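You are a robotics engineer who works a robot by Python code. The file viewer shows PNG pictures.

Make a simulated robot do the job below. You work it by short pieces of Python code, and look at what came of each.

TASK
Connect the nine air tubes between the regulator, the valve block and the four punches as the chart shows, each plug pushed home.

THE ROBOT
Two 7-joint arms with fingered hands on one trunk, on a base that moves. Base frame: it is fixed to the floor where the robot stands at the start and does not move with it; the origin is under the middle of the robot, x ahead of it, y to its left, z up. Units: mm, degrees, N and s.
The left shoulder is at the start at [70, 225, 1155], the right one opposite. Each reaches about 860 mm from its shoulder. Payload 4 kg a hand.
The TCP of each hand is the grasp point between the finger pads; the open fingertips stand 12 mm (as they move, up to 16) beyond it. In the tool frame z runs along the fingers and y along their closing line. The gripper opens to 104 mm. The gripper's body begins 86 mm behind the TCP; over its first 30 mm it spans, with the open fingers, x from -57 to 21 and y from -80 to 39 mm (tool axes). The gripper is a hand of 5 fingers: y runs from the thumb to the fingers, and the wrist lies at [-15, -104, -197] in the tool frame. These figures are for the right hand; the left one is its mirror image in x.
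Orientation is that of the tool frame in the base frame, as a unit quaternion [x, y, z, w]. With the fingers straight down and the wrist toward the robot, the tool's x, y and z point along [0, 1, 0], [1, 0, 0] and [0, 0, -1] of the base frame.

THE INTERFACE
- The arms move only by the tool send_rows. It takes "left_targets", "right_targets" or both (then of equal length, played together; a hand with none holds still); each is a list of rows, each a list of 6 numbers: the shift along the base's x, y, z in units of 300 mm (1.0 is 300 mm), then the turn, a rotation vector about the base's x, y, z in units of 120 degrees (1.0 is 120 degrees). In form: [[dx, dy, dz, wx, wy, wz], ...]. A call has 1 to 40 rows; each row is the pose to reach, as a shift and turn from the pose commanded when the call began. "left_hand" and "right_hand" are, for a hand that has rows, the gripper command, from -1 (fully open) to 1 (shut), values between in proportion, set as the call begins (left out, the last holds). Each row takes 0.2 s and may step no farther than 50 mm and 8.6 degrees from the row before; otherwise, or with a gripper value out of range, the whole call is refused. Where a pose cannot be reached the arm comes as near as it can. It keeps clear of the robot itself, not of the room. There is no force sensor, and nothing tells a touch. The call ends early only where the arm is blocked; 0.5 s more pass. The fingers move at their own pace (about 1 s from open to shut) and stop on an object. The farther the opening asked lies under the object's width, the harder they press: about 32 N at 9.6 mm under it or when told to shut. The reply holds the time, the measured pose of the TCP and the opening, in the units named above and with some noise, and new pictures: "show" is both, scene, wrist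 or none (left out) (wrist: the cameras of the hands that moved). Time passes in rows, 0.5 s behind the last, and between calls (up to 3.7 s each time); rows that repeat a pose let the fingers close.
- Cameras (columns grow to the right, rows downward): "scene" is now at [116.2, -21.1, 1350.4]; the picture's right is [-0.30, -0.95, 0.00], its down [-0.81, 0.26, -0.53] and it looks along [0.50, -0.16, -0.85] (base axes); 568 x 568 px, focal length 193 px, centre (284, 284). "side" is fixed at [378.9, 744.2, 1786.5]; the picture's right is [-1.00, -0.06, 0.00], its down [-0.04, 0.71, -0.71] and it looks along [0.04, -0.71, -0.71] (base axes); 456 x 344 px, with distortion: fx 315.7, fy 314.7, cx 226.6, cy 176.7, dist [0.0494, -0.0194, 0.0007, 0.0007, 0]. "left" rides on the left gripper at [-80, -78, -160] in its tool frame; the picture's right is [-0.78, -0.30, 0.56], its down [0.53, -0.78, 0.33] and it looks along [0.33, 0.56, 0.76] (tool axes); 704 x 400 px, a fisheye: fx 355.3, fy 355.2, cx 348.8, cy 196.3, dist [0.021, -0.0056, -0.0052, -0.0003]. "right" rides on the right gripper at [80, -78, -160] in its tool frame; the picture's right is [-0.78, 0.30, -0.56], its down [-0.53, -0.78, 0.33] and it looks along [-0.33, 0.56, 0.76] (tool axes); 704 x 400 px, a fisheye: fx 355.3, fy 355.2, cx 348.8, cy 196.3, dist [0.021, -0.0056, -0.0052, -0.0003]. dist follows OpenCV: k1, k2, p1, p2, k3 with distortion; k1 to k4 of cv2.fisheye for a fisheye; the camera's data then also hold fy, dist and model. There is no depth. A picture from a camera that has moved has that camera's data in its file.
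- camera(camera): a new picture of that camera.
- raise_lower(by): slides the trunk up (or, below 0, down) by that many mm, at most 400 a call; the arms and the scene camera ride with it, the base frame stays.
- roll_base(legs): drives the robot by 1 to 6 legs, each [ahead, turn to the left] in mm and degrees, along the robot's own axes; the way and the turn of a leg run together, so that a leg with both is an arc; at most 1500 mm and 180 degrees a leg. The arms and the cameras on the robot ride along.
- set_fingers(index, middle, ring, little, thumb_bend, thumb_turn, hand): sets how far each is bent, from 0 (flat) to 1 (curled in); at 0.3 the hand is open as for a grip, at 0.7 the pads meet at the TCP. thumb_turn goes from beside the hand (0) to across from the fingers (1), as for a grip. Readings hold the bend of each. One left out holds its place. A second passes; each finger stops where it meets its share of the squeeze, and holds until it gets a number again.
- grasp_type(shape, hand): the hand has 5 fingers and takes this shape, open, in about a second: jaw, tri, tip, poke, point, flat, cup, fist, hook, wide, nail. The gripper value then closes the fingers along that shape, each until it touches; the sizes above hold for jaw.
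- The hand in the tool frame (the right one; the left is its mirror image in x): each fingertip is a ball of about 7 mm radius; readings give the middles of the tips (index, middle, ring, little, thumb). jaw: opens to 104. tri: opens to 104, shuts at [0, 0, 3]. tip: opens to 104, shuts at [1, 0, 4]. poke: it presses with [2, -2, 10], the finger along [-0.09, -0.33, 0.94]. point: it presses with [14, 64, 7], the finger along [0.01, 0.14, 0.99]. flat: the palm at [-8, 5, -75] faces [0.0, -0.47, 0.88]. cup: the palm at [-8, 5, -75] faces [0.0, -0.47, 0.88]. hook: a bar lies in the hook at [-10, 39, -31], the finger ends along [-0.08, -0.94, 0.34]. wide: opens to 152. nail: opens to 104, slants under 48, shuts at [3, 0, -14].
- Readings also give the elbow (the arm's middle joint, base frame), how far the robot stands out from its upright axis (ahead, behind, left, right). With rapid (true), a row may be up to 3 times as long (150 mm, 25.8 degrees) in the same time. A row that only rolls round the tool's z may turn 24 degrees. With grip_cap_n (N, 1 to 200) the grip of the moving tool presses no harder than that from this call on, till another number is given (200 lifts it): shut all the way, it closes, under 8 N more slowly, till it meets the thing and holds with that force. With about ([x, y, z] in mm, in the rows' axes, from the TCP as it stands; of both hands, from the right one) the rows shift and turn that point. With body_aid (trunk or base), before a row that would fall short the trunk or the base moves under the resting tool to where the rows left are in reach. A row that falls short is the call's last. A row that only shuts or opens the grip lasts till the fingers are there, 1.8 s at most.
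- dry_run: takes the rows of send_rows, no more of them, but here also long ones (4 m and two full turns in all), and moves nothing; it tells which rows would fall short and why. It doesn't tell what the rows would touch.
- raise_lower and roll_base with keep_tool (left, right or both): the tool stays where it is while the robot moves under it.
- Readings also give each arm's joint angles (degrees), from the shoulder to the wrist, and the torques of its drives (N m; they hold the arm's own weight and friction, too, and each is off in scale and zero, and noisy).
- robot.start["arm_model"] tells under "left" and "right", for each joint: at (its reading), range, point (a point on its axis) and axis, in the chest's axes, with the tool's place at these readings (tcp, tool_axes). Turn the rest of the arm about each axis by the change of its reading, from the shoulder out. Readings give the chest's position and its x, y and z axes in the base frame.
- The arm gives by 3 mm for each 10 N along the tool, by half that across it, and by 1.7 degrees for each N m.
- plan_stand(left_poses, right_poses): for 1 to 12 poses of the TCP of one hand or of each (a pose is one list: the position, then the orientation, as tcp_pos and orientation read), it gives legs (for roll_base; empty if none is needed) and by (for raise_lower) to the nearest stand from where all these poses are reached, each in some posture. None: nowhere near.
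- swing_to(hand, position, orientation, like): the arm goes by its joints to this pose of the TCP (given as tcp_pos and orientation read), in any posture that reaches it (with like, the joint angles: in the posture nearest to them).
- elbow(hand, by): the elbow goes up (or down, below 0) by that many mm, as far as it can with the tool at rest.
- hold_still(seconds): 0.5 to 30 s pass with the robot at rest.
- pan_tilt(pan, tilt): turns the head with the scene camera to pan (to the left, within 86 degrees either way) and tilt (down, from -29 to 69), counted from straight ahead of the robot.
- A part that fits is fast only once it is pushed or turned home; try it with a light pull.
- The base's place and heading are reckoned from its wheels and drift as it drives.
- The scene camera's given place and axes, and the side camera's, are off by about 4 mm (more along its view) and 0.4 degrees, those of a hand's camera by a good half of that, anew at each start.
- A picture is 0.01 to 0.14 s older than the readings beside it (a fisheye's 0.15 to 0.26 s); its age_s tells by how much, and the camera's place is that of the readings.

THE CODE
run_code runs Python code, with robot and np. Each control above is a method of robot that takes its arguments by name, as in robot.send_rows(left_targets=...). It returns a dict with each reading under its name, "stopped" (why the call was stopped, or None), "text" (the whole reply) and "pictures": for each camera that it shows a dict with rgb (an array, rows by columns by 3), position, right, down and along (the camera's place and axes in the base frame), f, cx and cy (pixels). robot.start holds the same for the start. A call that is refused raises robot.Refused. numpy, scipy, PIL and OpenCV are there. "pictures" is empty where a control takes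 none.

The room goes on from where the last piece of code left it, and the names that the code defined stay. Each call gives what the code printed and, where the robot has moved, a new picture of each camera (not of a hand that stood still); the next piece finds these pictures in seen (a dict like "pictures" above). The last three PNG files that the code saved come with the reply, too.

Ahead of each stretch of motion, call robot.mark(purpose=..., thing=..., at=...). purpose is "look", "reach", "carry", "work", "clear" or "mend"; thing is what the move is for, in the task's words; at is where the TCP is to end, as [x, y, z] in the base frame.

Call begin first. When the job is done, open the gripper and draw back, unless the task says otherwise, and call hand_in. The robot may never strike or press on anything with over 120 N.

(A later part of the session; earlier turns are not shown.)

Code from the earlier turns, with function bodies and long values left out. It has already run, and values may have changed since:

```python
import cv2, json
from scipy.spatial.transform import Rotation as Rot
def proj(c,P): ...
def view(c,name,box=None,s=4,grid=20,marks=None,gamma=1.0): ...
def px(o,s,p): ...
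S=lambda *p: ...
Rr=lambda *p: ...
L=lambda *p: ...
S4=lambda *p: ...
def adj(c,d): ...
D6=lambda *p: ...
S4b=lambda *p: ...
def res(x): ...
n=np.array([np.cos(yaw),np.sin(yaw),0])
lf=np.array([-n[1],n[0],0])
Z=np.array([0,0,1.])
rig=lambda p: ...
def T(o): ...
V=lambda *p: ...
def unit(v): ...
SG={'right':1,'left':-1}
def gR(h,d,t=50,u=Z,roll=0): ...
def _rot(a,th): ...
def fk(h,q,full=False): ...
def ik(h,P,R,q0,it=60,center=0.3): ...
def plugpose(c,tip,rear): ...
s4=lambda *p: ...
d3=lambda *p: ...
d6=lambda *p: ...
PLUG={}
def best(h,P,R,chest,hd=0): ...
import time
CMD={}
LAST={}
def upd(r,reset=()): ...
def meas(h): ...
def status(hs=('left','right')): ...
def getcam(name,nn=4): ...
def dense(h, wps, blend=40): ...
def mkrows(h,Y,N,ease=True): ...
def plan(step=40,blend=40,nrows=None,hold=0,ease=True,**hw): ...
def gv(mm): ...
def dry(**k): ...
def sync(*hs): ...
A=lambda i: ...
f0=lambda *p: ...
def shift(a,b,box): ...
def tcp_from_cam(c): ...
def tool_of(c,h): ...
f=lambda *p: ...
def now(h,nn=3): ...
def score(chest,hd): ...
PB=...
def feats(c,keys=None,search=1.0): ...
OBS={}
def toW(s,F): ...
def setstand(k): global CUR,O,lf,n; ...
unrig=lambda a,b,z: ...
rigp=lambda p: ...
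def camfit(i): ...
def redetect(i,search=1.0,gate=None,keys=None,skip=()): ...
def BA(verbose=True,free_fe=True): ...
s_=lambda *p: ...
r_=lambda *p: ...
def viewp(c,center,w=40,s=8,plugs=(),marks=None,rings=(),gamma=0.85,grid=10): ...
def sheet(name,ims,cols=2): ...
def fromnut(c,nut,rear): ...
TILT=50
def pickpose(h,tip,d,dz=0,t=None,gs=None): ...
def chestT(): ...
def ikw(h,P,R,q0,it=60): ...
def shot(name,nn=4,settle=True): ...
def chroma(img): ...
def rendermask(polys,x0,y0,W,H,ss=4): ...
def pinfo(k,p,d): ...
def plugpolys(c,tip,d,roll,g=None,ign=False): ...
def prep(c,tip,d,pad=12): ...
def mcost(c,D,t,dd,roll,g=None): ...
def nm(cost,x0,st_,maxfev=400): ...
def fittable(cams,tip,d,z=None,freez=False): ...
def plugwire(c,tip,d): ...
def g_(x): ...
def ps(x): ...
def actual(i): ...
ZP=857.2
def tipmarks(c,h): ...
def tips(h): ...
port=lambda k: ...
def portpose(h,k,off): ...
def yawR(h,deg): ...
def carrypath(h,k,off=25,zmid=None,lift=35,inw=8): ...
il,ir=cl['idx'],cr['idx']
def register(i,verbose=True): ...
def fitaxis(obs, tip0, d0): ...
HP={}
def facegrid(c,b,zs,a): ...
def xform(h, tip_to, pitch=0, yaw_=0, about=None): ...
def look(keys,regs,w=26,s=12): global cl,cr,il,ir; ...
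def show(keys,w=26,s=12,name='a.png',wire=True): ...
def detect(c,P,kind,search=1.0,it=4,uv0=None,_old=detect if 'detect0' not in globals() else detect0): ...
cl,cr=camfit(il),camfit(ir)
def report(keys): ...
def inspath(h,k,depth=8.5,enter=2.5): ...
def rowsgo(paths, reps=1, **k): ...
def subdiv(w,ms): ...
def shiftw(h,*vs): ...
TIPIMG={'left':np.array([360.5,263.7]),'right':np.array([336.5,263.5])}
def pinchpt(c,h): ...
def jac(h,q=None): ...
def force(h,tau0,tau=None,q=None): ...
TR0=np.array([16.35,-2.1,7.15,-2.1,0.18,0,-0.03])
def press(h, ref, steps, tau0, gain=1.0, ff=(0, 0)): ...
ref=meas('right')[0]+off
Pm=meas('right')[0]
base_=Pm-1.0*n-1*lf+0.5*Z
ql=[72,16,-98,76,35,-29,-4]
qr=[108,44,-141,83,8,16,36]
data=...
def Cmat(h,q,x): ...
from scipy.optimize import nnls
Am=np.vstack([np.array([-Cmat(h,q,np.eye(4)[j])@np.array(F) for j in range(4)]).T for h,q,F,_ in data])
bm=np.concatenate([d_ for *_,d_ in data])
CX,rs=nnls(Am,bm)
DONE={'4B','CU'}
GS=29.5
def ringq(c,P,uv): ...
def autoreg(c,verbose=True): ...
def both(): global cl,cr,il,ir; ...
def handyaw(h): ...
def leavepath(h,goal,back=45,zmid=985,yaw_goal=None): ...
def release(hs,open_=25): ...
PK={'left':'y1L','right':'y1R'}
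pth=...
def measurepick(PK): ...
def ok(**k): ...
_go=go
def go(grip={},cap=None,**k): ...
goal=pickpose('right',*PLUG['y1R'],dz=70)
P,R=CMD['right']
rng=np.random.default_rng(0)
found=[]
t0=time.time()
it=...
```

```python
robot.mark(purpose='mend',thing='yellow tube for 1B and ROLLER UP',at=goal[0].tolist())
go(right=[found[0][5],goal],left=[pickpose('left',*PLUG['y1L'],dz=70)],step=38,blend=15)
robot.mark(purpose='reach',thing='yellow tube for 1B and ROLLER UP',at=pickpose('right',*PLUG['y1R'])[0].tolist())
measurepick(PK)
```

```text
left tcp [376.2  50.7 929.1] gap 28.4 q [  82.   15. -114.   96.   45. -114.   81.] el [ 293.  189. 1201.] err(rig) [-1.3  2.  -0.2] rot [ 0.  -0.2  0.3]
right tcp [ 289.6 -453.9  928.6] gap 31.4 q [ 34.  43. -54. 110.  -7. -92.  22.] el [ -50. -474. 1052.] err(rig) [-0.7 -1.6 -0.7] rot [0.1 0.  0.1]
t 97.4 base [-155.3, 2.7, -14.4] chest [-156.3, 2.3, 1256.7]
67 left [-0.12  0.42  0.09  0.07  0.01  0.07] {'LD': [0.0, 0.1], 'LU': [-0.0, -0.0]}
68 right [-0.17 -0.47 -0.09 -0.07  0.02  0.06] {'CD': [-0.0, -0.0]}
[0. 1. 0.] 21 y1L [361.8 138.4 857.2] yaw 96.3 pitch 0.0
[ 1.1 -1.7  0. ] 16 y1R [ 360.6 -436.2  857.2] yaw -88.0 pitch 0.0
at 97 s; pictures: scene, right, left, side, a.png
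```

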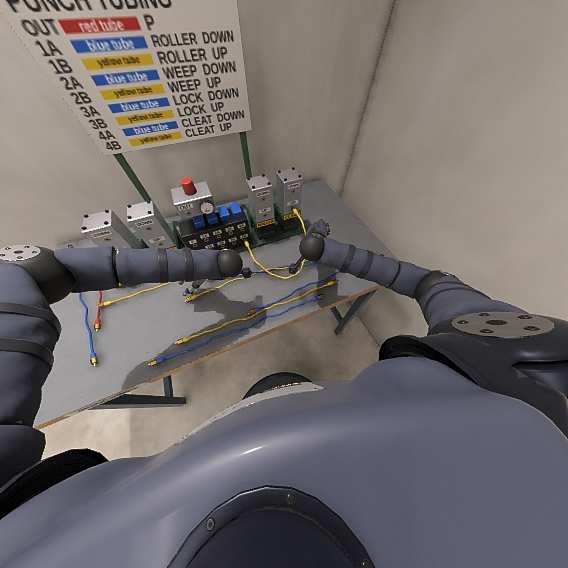

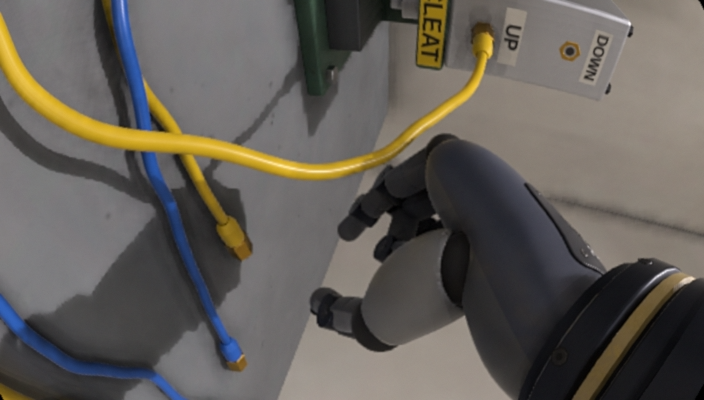

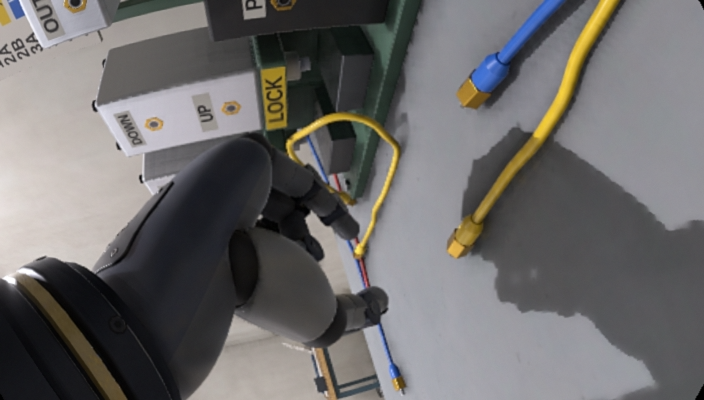

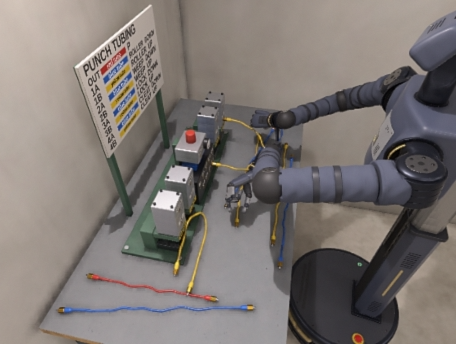

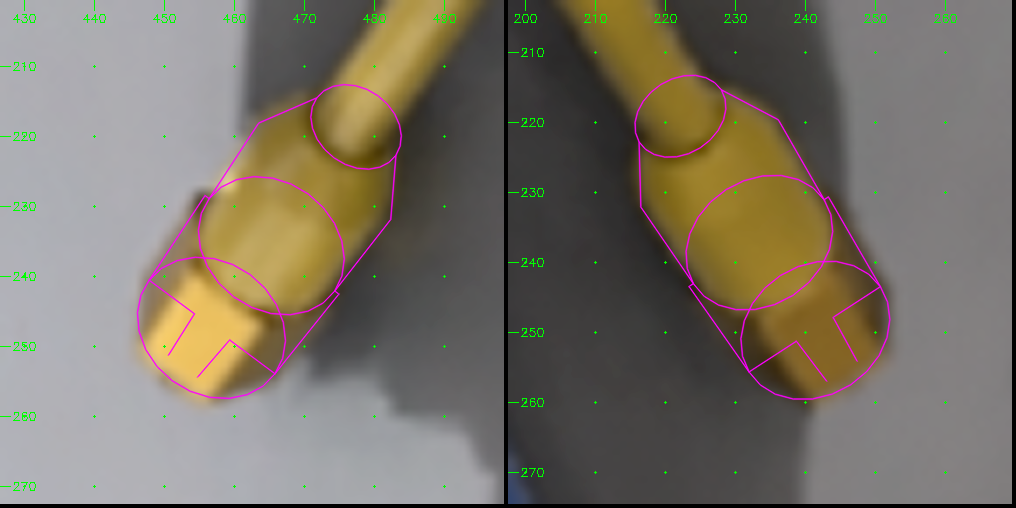

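```python
def descend(PK,dz=2.0,open_=None):
    C={'left':cl,'right':cr}; pth={}
    for h,k in PK.items():
        CMD[h]=actual(C[h]['idx']); P,R=pickpose(h,*PLUG[k],dz=dz); pth[h]=[(P+[0,0,22],R),(P,R)]
    go(step=17,**pth)
def residual(PK):
    C=both(); out={}; ims=[]
    for h,k in PK.items():
        c=C[h]; p,d=PLUG[k]; e=np.cross(Z,d); D=prep(c,p,d,7); a0=np.arctan2(d[1],d[0])
        for rnd in range(2):
            def ps(x): dd=np.array([np.cos(a0+x[2]/40),np.sin(a0+x[2]/40),0]); return p-GS*d+x[0]*e+x[1]*Z+GS*dd,dd
            o=min([nm(lambda x:mcost(c,D,*ps(x),x[3]/5)+2*x[2]**2,np.array([0,0,0,r0]),1.5,200) for r0 in (0,2.6)],key=lambda o:o.fun); t,dd=ps(o.x); D=prep(c,t,dd,4)
        dl=t-GS*dd-pinchpt(c,h); v=unit(t-GS*dd-c['position']); al=dl@dd
        out[h]=dl; print(h,'plug moved',o.x[:3].round(1),'to go: along',round(al,1),'across',round(dl@e,1),'up',round(dl[2],1))
        ims.append(viewp(c,t-25*dd,42,6,[(t,dd)],[TIPIMG[h]]))
    sheet('a.png',ims); return out
descend(PK); DL=residual(PK)
```

```text
left tcp [374.4  45.4 862.8] gap 28.4 q [  77.   12. -120.   88.   42. -107.   83.] el [ 286.  170. 1169.] err(rig) [-1.4 -4.3  1.5] rot [-0.1  0.1  0. ]
right tcp [ 289.4 -452.7  862.8] gap 31.3 q [ 30.  41. -57. 102. -13. -86.  28.] el [ -62. -463. 1033.] err(rig) [-2.4  1.3  1.5] rot [-0.  -0.5  0.2]
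t 99.1 base [-155.3, 2.7, -14.4] chest [-156.5, 1.8, 1253.7]
69 left [-1.02  0.45  1.77 -0.01 -0.15  0.05] {'P': [-0.3, 0.2], 'LD': [0.0, -0.1], 'LU': [0.3, -0.1]}
70 right [-0.2  -0.8  -0.07 -0.1   0.02  0.13] {'CD': [-0.0, -0.1]}
left plug moved [-0.1  1.4 -0.2] to go: along 1.2 across -0.5 up -1.5
right plug moved [-0.5  0.8  1. ] to go: along -0.3 across 1.4 up -2.2
at 99 s; pictures: scene, right, left, side, a.png
```

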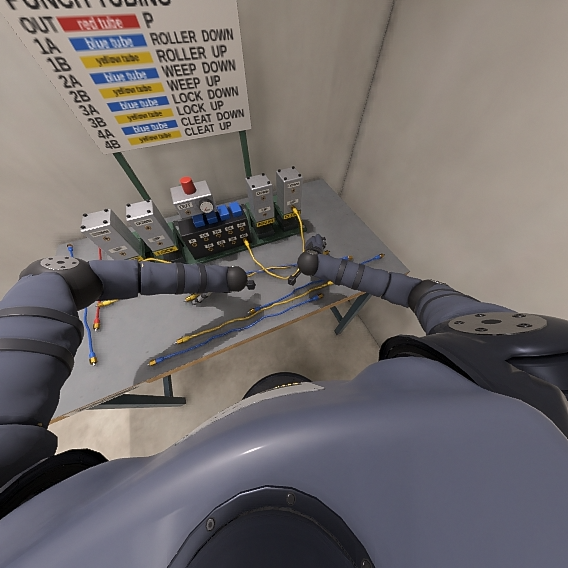

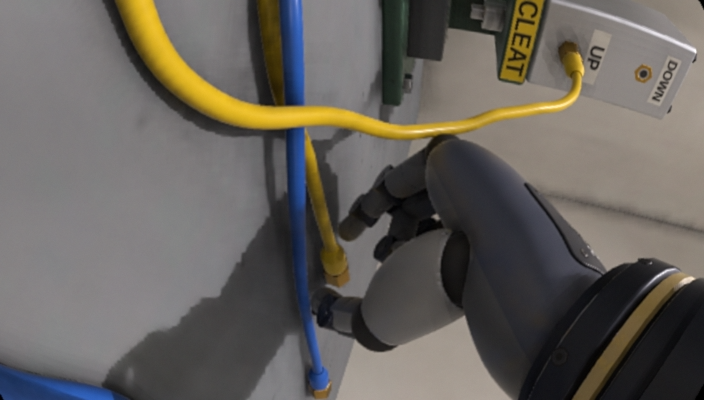

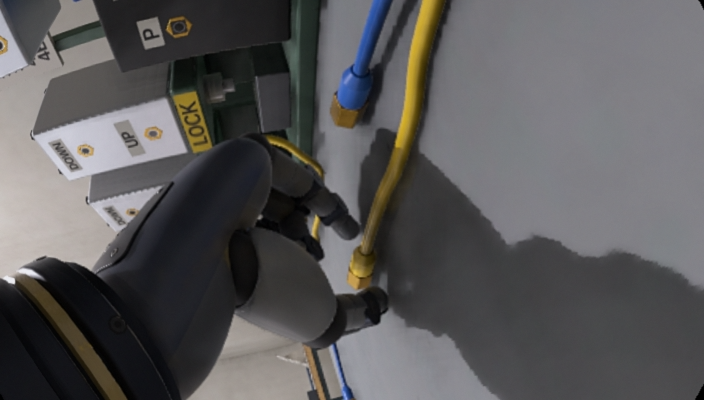

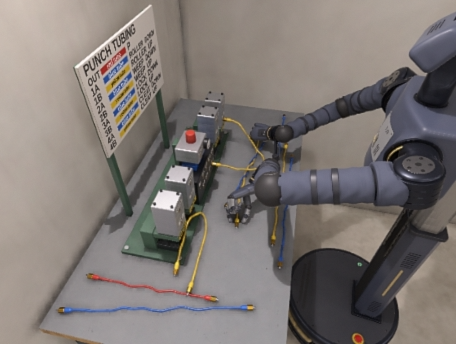

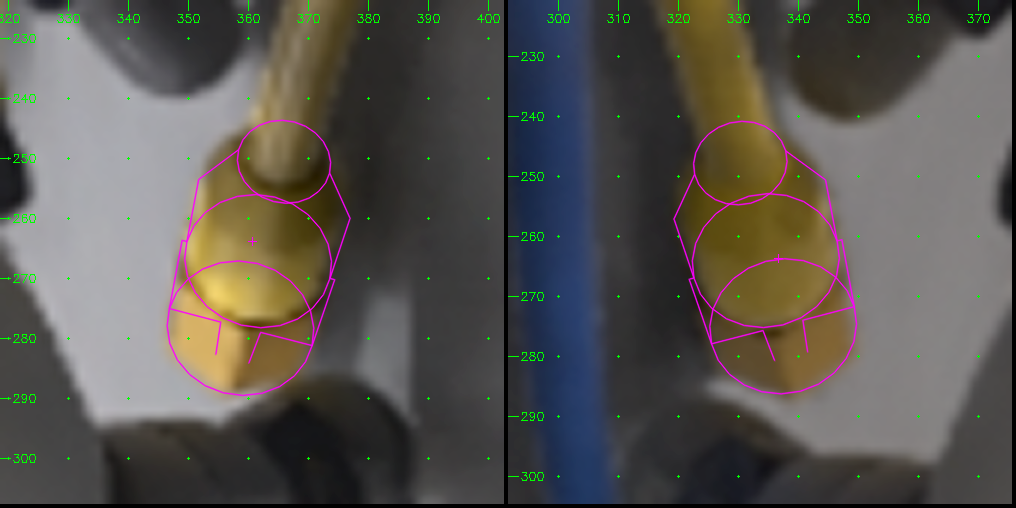

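```python
def pinch(DL,cap=20,extra=-0.3):
    w={h:[(CMD[h][0]+DL[h]+extra*Z,CMD[h][1])]*4 for h in DL}
    rowsgo(w,grip_cap_n=cap,**{h+'_hand':gv(5) for h in DL})
    C={h:shot(h) for h in DL}
    for h in DL: T_=tips(h); print(h,LAST[h+'_fingertips'][::4],((T_[0]-T_[4])@CMD[h][1]).round(1))
    sheet('a.png',[viewp(C[h],TIPIMG[h],36,7,marks=[TIPIMG[h]],gamma=.7) for h in DL])
pinch(DL)
```

```text
left tcp [376.2  46.9 861.6] gap 8.7 q [  77.   12. -120.   88.   42. -107.   83.] el [ 286.  171. 1170.] err(rig) [-0.2 -3.8  2.1] rot [-0.1  0.1  0. ]
right tcp [ 292.9 -454.   861.5] gap 9.4 q [ 30.  40. -57. 101. -13. -85.  28.] el [ -59. -462. 1030.] err(rig) [-0.1  0.2  2.7] rot [-0.3 -0.6  0. ]
t 100.5 base [-155.3, 2.7, -14.4] chest [-156.7, 2.0, 1253.7]
left [[-0.9, 10.3, 4.2], [0.0, -11.1, 3.8]] [ 0.7 23.   0.8]
right [[3.5, 11.8, 2.8], [-0.5, -11.3, 3.1]] [ 4.8 21.   2. ]
at 101 s; pictures: scene, right, left, side, a.png
```

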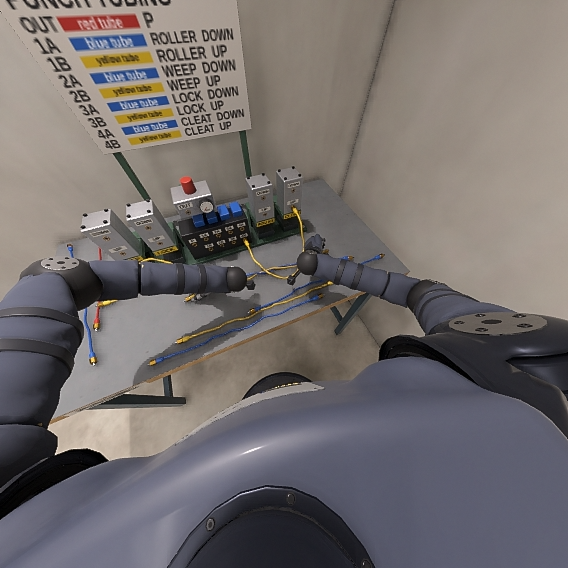

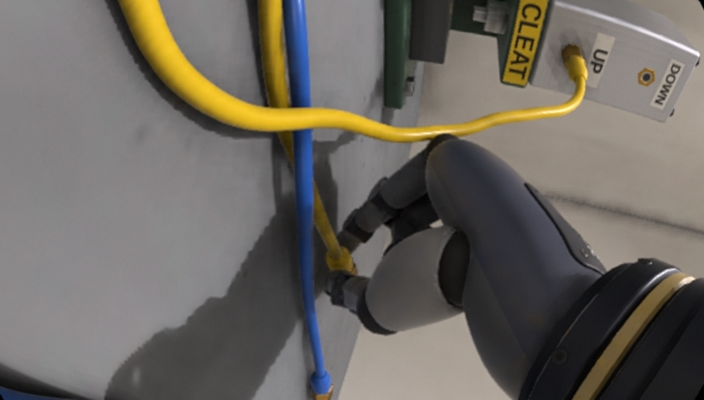

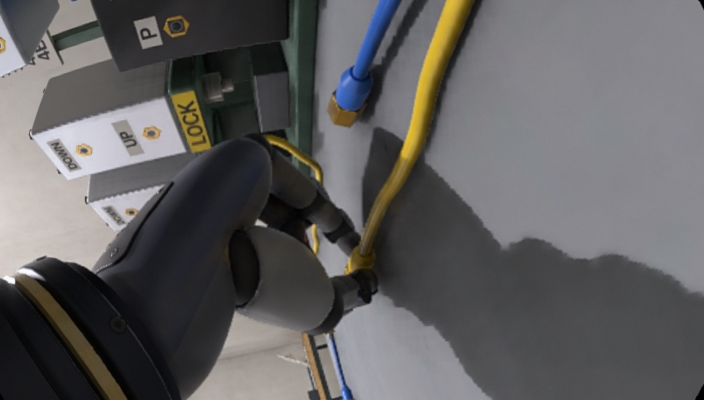

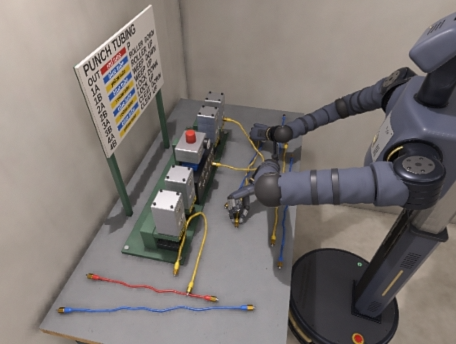

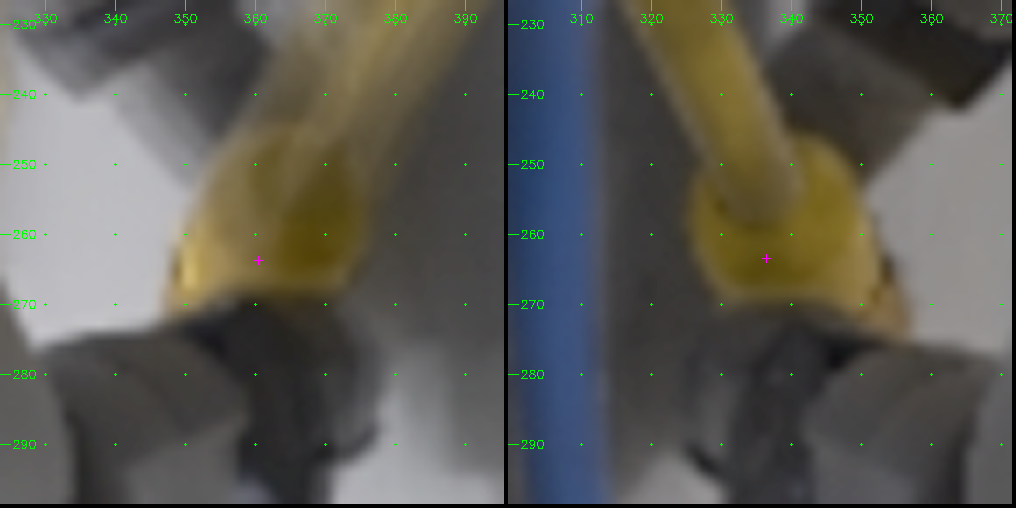

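```python
TI=43
def portpose(h,k,off,t=None): return pickpose(h,port(k)-off*n-(3.5 if off>0 else 0)*Z,n,t=t or TI)
def yawR(h,deg,t=None,roll=0): return gR(h,np.cos(np.radians(deg))*n+np.sin(np.radians(deg))*lf,t or TILT,roll=roll)
def carrypath(h,k,off=12,zmid=None,lift=40,inw=10,amid=None):
    P,R=CMD[h]; Pe,Re=portpose(h,k,off); y0=handyaw(h); dnow=unit(R[:,2]*[1,1,0])
    zm=zmid or max(Pe[2]+10,935); P1=P+lift*Z-inw*dnow; P3=Pe-30*n; P3[2]=(Pe[2]*2+zm)/3; P2=(P1+P3)/2; P2[2]=max(zm,(P1[2]+P3[2])/2)
    if amid: P2=P2+(amid-rigp(P2)[0])*n
    return [(P1,R),(P2,yawR(h,y0*0.5,47)),(P3,Re),(Pe,Re)]
KEYS={'left':'1B','right':'RU'}
pth={'left':carrypath('left','1B'),'right':carrypath('right','RU',zmid=1015,lift=90,amid=385)}
robot.mark(purpose='carry',thing='yellow tube to 1B and ROLLER UP',at=pth['right'][-1][0].tolist())
go(step=28,**pth)
def inhand(KEYS):
    C=both(); ims=[]
    for h in KEYS:
        g=pinchpt(C[h],h); d=CMD[h][1]@np.array([-SG[h]*np.cos(np.radians(TILT-8)),0,np.sin(np.radians(TILT-8))]); HP[h]=(g+GS*d,d)
    show(KEYS,wire=False); report(KEYS)
inhand(KEYS); print(LAST['left_joint torques'],LAST['right_joint torques'])
```

```text
left tcp [463.7 -76.  897.1] gap 8.2 q [  88.   32. -124.   94.    1.  -17.   40.] el [ 285.  288. 1235.] err(rig) [-1.8 -1.7 -0.5] rot [-0.4  0.1  0.2]
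right tcp [ 429.7 -293.1  984.7] gap 9.3 q [ 58.  45. -64.  92.  84. -40. -77.] el [   4. -502. 1131.] err(rig) [-1.6  1.2  0.2] rot [0.5 0.1 0.1]
t 106.7 base [-155.3, 2.7, -14.4] chest [-156.2, 2.7, 1254.8]
73 left [-0.3   0.46 -0.61  0.07 -0.07 -0.4 ] {'P': [-0.1, 0.1], 'RD': [0.1, 0.0], 'RU': [-0.0, -0.1]}
74 right [ 0.08 -0.36  0.06 -0.08  0.01  0.05] {'OUT': [0.1, 0.0], '1A': [-0.3, 0.0], '1B': [0.0, -0.0], '2A': [-0.0, -0.0], '2B': [0.0, -0.0], '3A': [-0.1, -0.1], '3B': [0.1, 0.1], '4A': [0.1, -0.0]}
left 1B tip-port [-12.6  -0.8  -3.6] yaw -0.0 pitch 1.0 pinch-axis [-30.6  -0.8  -3.9]
right RU tip-port [-13.    2.1  -2.5] yaw -0.0 pitch 1.0 pinch-axis [-31.    2.1  -2.8]
[15.42, 0.98, 7.73, 1.51, -0.31, -0.37, 0.2] [15.45, 3.7, 8.56, 3.12, 0.11, 1.06, 0.05]
at 107 s; pictures: scene, right, left, side, a.png
```

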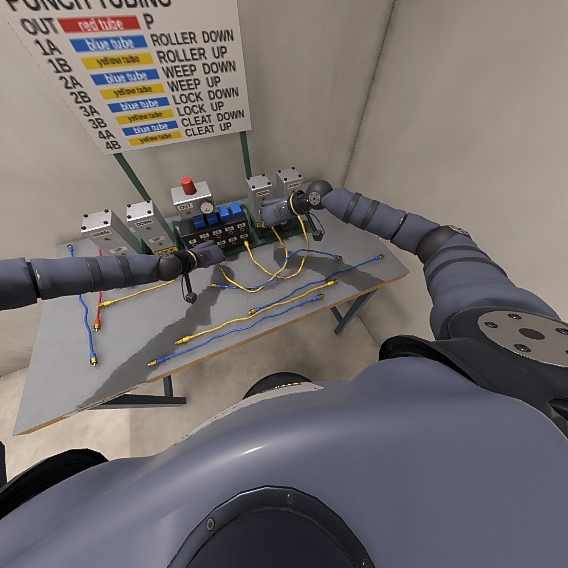

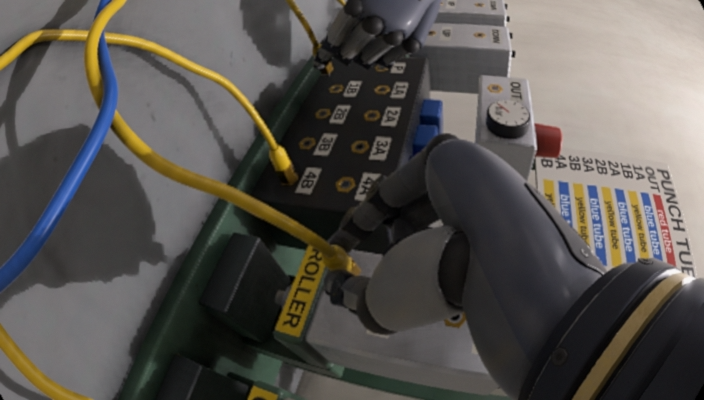

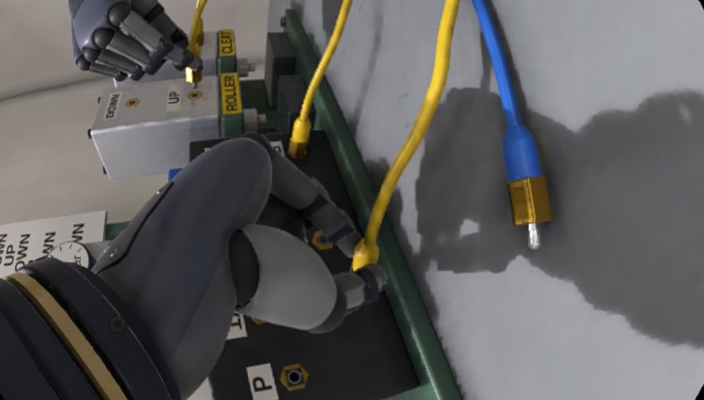

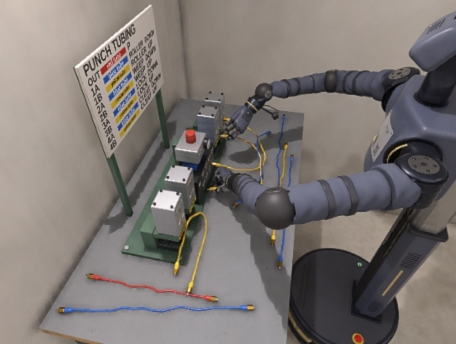

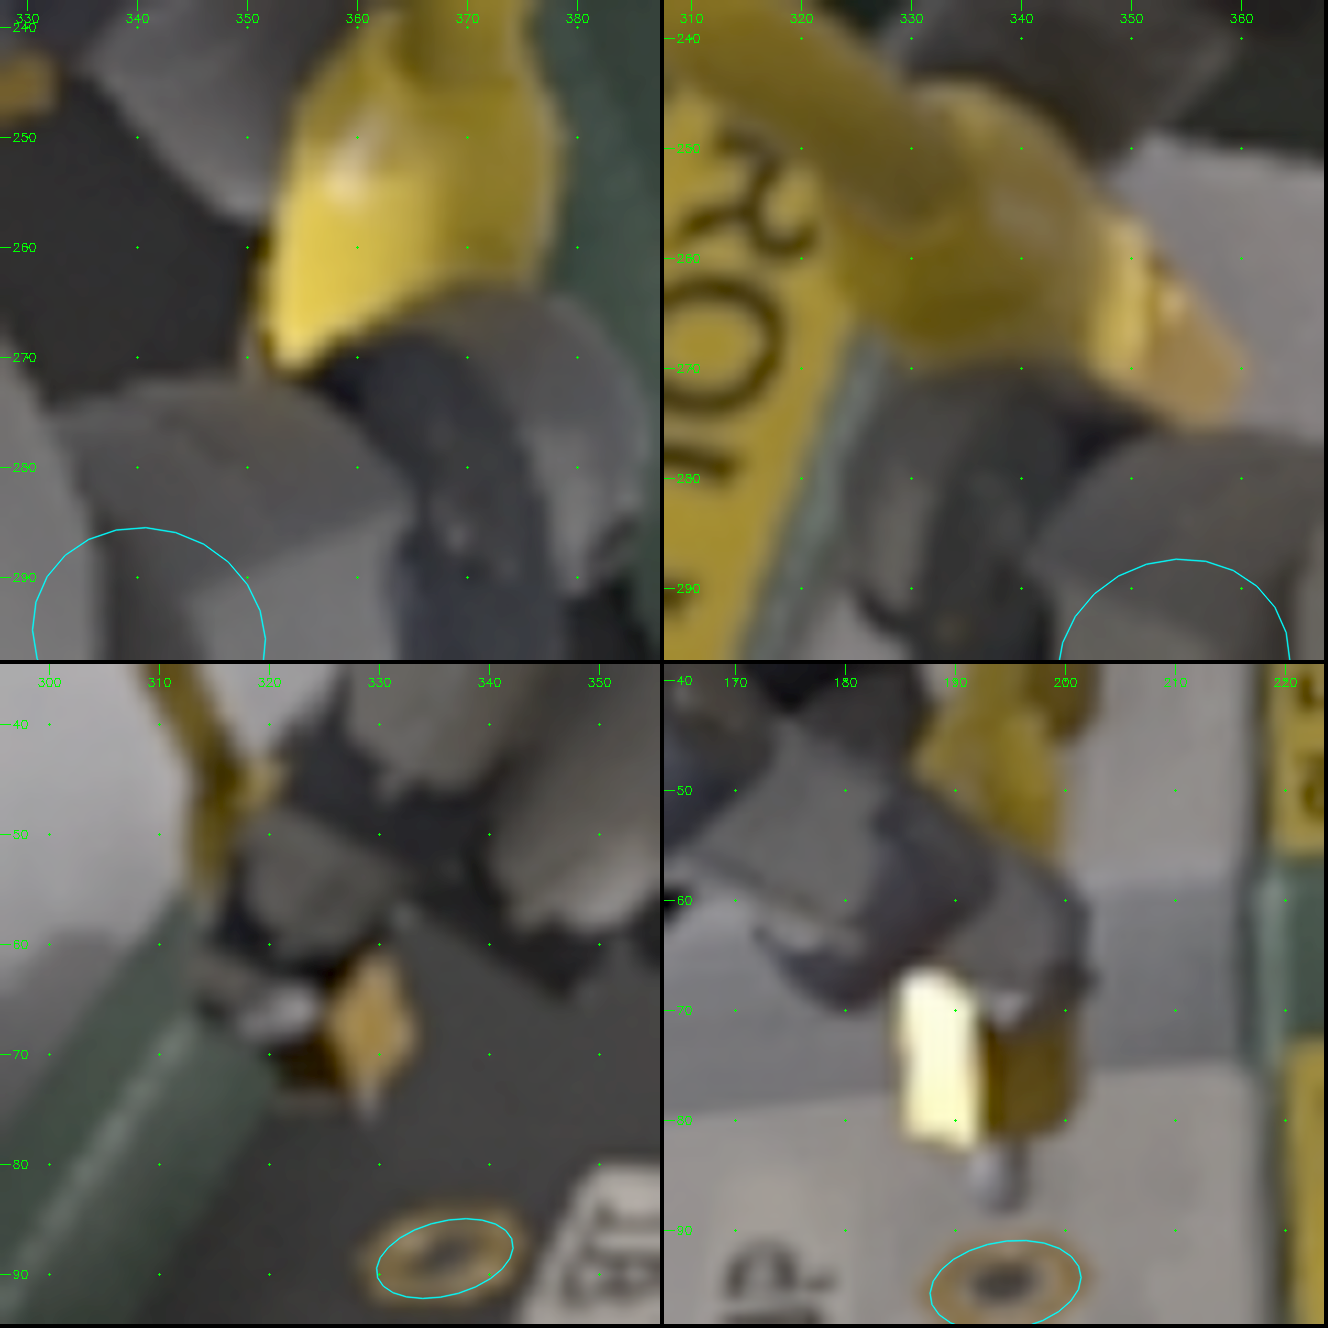

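```python
HP['left']=fitaxis([(cl,45,(369,240),1),(cl,24.7,(363,261),1.2),(cr,45,(316,44.5),1),(cr,0,(329,76),.7),(cr,8.5,(326.5,69.5),1)],*HP['left'])
HP['right']=fitaxis([(cr,45,(329.5,251),1),(cr,24.7,(340.5,262.5),1),(cl,45,(192.5,41),2),(cl,0,(194,87.5),.7),(cl,8.5,(193,78.3),.8)],*HP['right'])
report(KEYS); show(KEYS)
```

```text
res [ 0.2 -0.7 -0.8  1.3 -0.3 -0.7 -0.4 -0.1 -0.1  0.7]
res [-0.2  0.1  0.2 -0.1 -0.4  0.3 -0.2 -0.6  0.4  0.6]
left 1B tip-port [-15.6   1.8  -5.5] yaw 9.3 pitch 1.2 pinch-axis [-33.4  -1.1  -5.9]
right RU tip-port [-16.    9.4  -1. ] yaw 11.7 pitch 1.6 pinch-axis [-33.6   5.7  -1.5]
at 107 s; pictures: a.png
```

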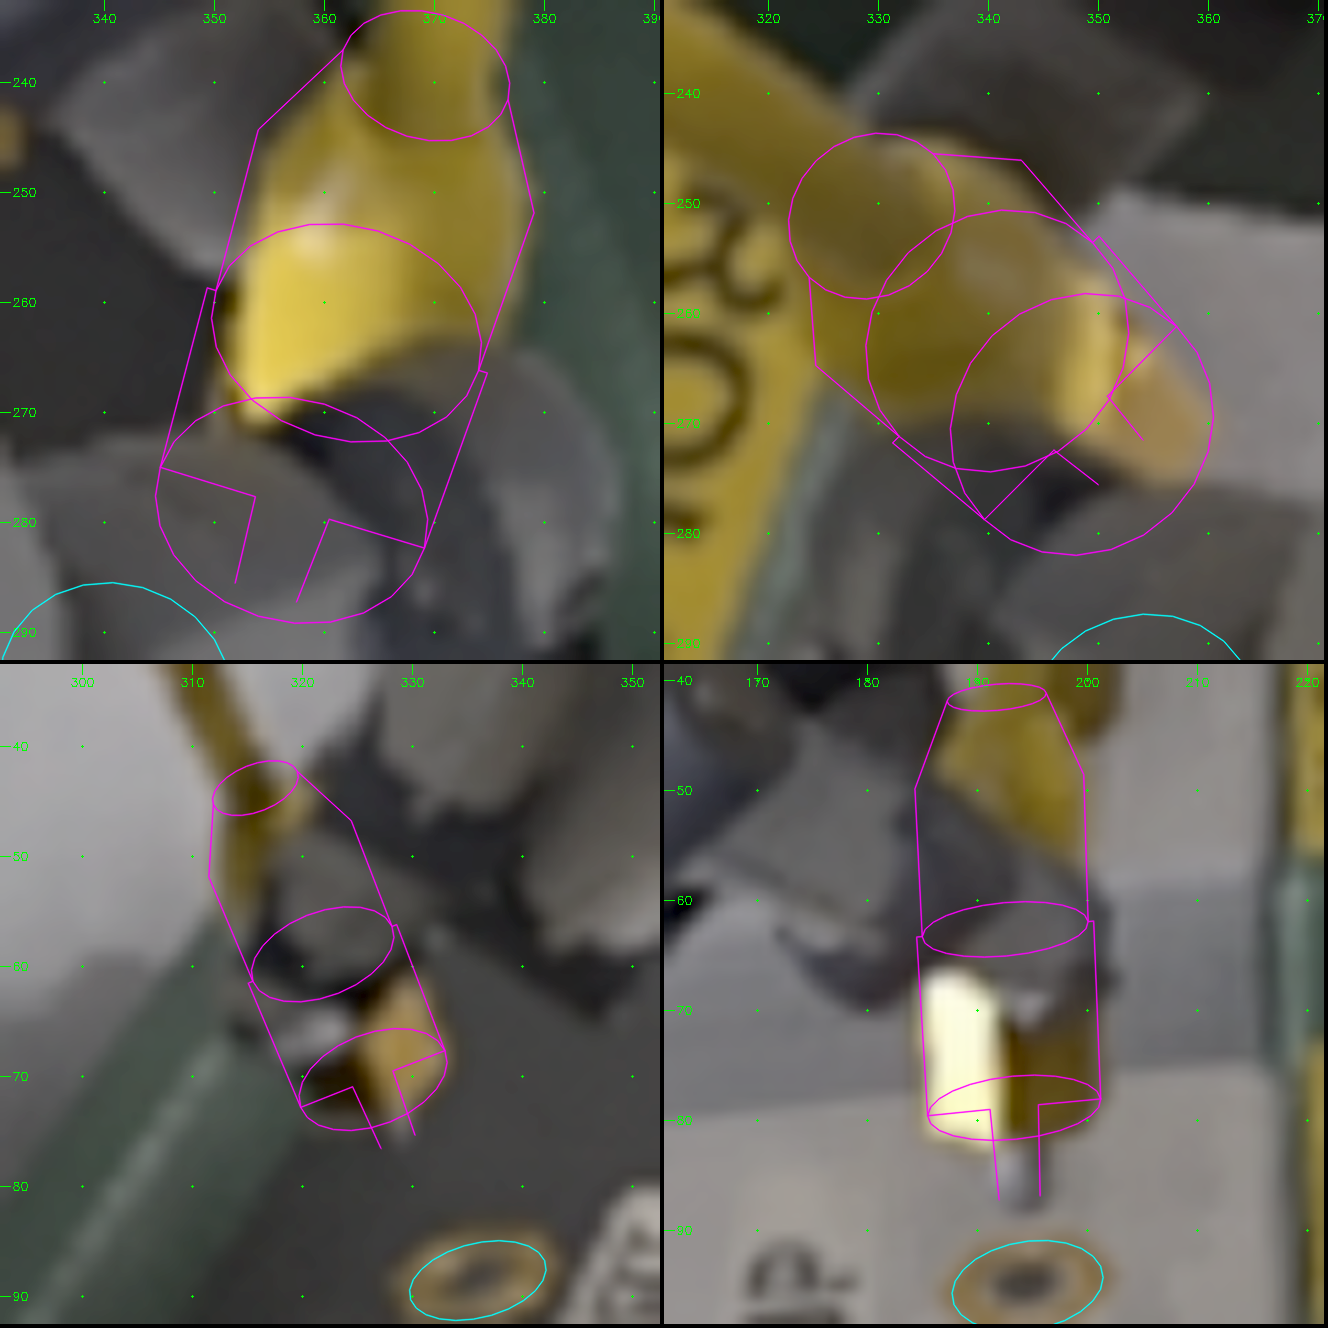

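```python
def approach(KEYS,off=3.0,fy=0.85,maxp=8):
    pth={}
    for h,k in KEYS.items():
        t,d=HP[h]; yw=np.degrees(np.arctan2(d@lf,d@n)); pt=np.degrees(np.arcsin(d[2]))
        a,hp=xform(h,port(k)-off*n,np.clip(pt,-maxp,maxp),-fy*yw); pth[h]=[a]; HP[h]=hp
    go(step=12,nrows=5,**pth)
    both(); show(KEYS); report(KEYS)
robot.mark(purpose='work',thing='yellow tube into 1B and ROLLER UP',at=portpose('right','RU',-8.5)[0].tolist())
approach(KEYS)
```

```text
left tcp [477.6 -76.  904.6] gap 7.7 q [  91.   32. -127.   88.    1.   -4.   38.] el [ 287.  284. 1246.] err(rig) [-0.7 -1.7  0.9] rot [-0.  -0.1  0.3]
right tcp [ 440.8 -298.7  986.7] gap 9.3 q [ 59.  43. -65.  93.  69. -40. -56.] el [  17. -494. 1131.] err(rig) [-1.8  1.9  0.4] rot [ 0.1  0.1 -0.1]
t 108.1 base [-155.3, 2.7, -14.4] chest [-156.0, 3.0, 1254.8]
75 left [-0.49  0.27 -0.36  0.03 -0.02 -0.28] {'P': [-0.1, 0.1], 'RD': [0.1, -0.1]}
76 right [-0.97  0.16  0.    0.02 -0.    0.03] {'OUT': [0.0, -0.2], '1A': [0.0, 0.1], '2A': [0.0, 0.0], '2B': [0.1, -0.1], '3A': [-0.1, 0.1], '3B': [0.1, -0.0], '4A': [-0.3, 0.1]}
left 1B tip-port [-3. -0.  0.] yaw 1.4 pitch 0.0 pinch-axis [-21.   -0.4  -0. ]
right RU tip-port [-3. -0.  0.] yaw 1.8 pitch 0.0 pinch-axis [-21.   -0.6  -0. ]
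at 108 s; pictures: scene, right, left, side, a.png
```

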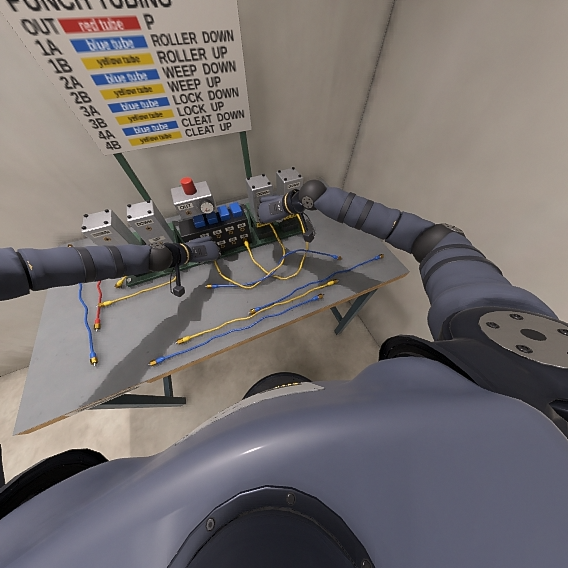

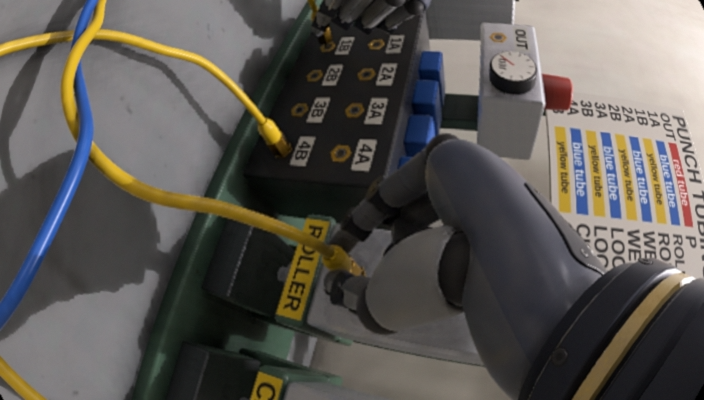

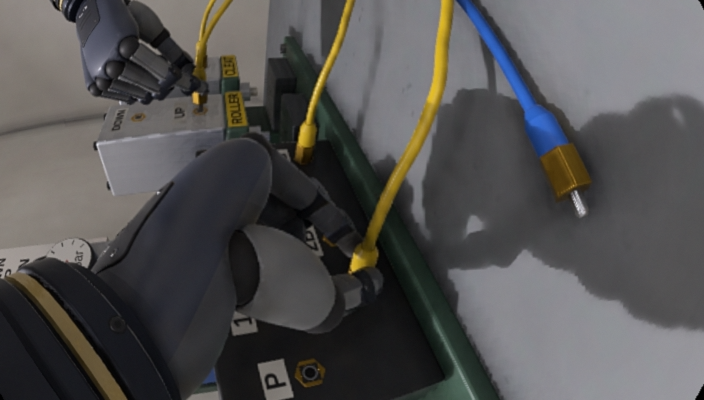

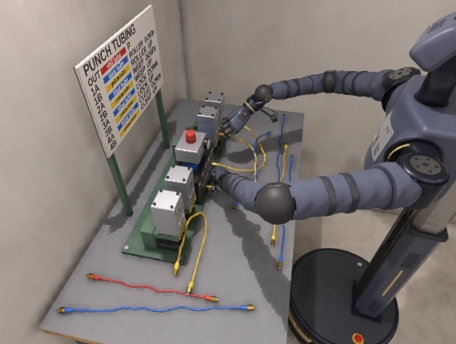

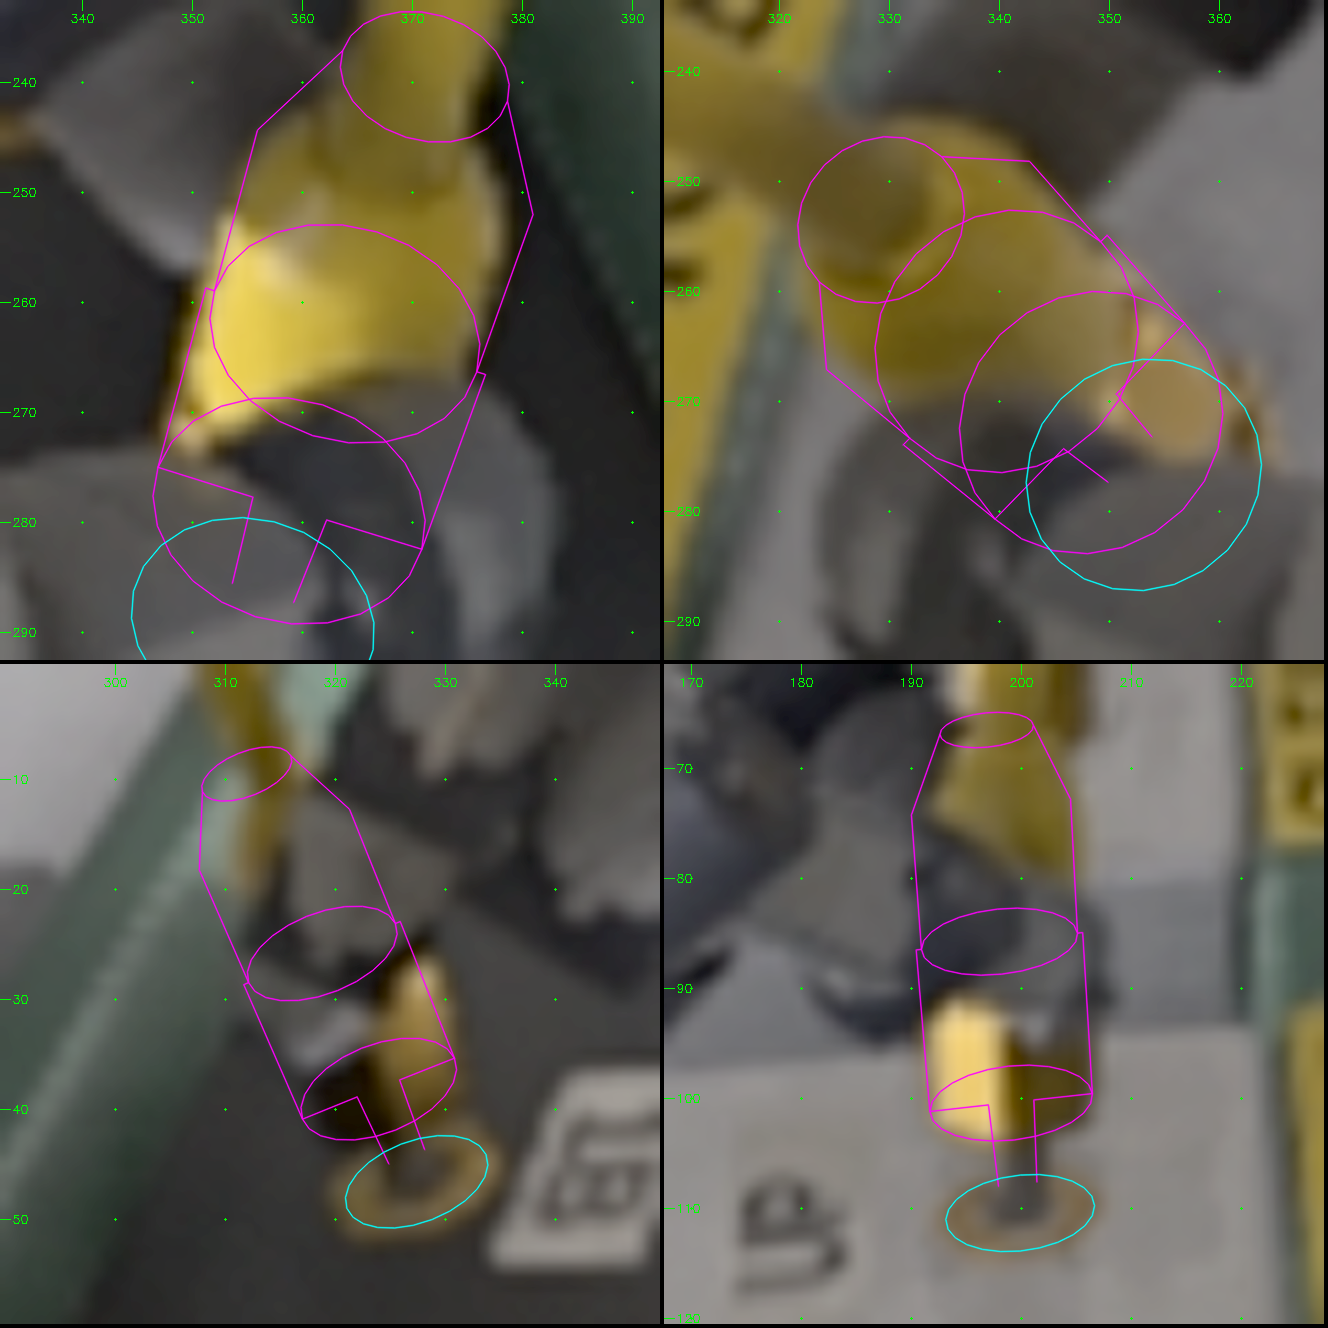

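```python
HP['left']=fitaxis([(cl,45,(367.5,245),1),(cl,24.7,(360.5,264),1.2),(cr,45,(314,9.5),1),(cr,0,(327,45),1),(cr,8.5,(324.5,39),1)],*HP['left'])
HP['right']=fitaxis([(cr,45,(328.5,251),1),(cr,24.7,(340.5,263),1),(cl,45,(198,66),2),(cl,0,(200,109),1),(cl,8.5,(199.3,100.8),.8)],*HP['right'])
report(KEYS)
REF={}; TAU={}; FF={'left':0.4,'right':-0.2}
def enter(KEYS,first=11):
    C={'left':cl,'right':cr}; w={}
    for h,k in KEYS.items():
        t,d=HP[h]; P,R=CMD[h]; s=float(np.clip((t-pinchpt(C[h],h))@d,24,34)); g=t-s*d; p=port(k); TAU[h]=np.array(LAST[h+'_joint torques'])
        REF[h]=meas(h)[0]+(p-s*n-g); lag=first-4.5
        pts_=[p-1.5*n-s*d,p+0.5*n-s*d,p+2.5*n-s*d,p+(5-s)*n+0.5*(s*n-s*d)*0,p+(8-s)*n+FF[h]*3*lf,p+(first-s)*n+FF[h]*lag*lf]
        w[h]=[(P+x-g,R) for x in pts_]; print(h,'s',round(s,1))
    rowsgo(w,grip_cap_n=25); pstate(KEYS)
def pstate(hs):
    for h in hs: print(' ',h,'cmd',rig(CMD[h][0]-REF[h]).round(1),'meas',rig(meas(h)[0]-REF[h]).round(1),'F',force(h,TAU[h])[0],'gap',LAST[h+'_finger_gap'],np.array(LAST[h+'_fingertips'])[::4].ravel())
def pressmore(steps):
    a={}; new={}
    for h,dx in steps.items():
        e=rig(meas(h)[0]-REF[h]); P,R=CMD[h]; tgt=P+dx*n+(FF[h]*dx*0.6-0.8*e[1])*lf-0.8*e[2]*Z
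        a[h+'_targets']=[np.r_[(tgt-P)/300*f_,0,0,0].tolist() for f_ in (.5,1)]; new[h]=(tgt,R)
    upd(robot.send_rows(**a)); CMD.update(new); pstate(steps)
def seat(KEYS,maxit=5):
    for it in range(maxit):
        st_={}
        for h in KEYS:
            x=rig(meas(h)[0]-REF[h])[0]; F=force(h,TAU[h])[0][0]
            if F<17 or (x<8.5 and F<27): st_[h]=float(np.clip((22-F)*0.6,3,7))
        if not st_: break
        pressmore(st_)
enter(KEYS)
for h,k in KEYS.items(): HP[h]=(port(k)+3.3*n,n)
both(); show(KEYS)
```

```text
res [ 0.3 -0.9  0.5  0.6  1.1 -0.5 -0.   0.8  0.4  0.2]
res [ 0.   0.2 -0.2 -0.2 -0.2  0.6 -0.2 -0.6  0.   0.3]
left 1B tip-port [-2.  -1.4  0.7] yaw -2.7 pitch -2.1 pinch-axis [-20.   -0.5   1.4]
right RU tip-port [-2.7  0.8 -0.1] yaw 1.2 pitch 1.0 pinch-axis [-20.7   0.4  -0.4]
left s 27.4
right s 28.0
left tcp [482.7 -76.1 903.5] gap 8.2 q [  90.   31. -127.   86.    2.   -2.   38.] el [ 287.  282. 1246.] err(rig) [-8.6 -3.7  1.5] rot [-0.   0.1  0.2]
right tcp [ 447.7 -300.5  988.5] gap 9.7 q [ 60.  42. -65.  90.  71. -41. -59.] el [  22. -490. 1132.] err(rig) [-8.4  2.7  1.6] rot [0.3 0.3 0.2]
t 109.6 base [-155.5, 2.8, -14.4] chest [-160.2, 2.1, 1255.0]
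  left cmd [11.7  4.3 -0.9] meas [3.1 0.6 0.6] F [8.3 1.  0.1] gap 8.2 [ -1.    9.9   4.   -2.3 -12.7   2.5]
  right cmd [12.8 -3.2 -0.4] meas [ 4.4 -0.5  1.2] F [11.2 -1.4  0.6] gap 9.7 [  3.5  11.8   2.8  -2.3 -10.4   2. ]
77 left [ 0.07  0.07 -0.14 -0.01 -0.12 -0.23] {'P': [-0.0, 0.1], 'RD': [0.1, -0.1]}
78 right [-0.12 -0.55  0.24 -0.04 -0.06  0.17] {'OUT': [-0.1, -0.2], '1A': [0.2, -0.0], '2A': [-0.0, 0.2], '2B': [0.0, 0.0], '3A': [-0.2, -0.2], '3B': [0.1, 0.1], '4A': [0.0, -0.1]}
at 110 s; pictures: scene, right, left, side, a.png
```

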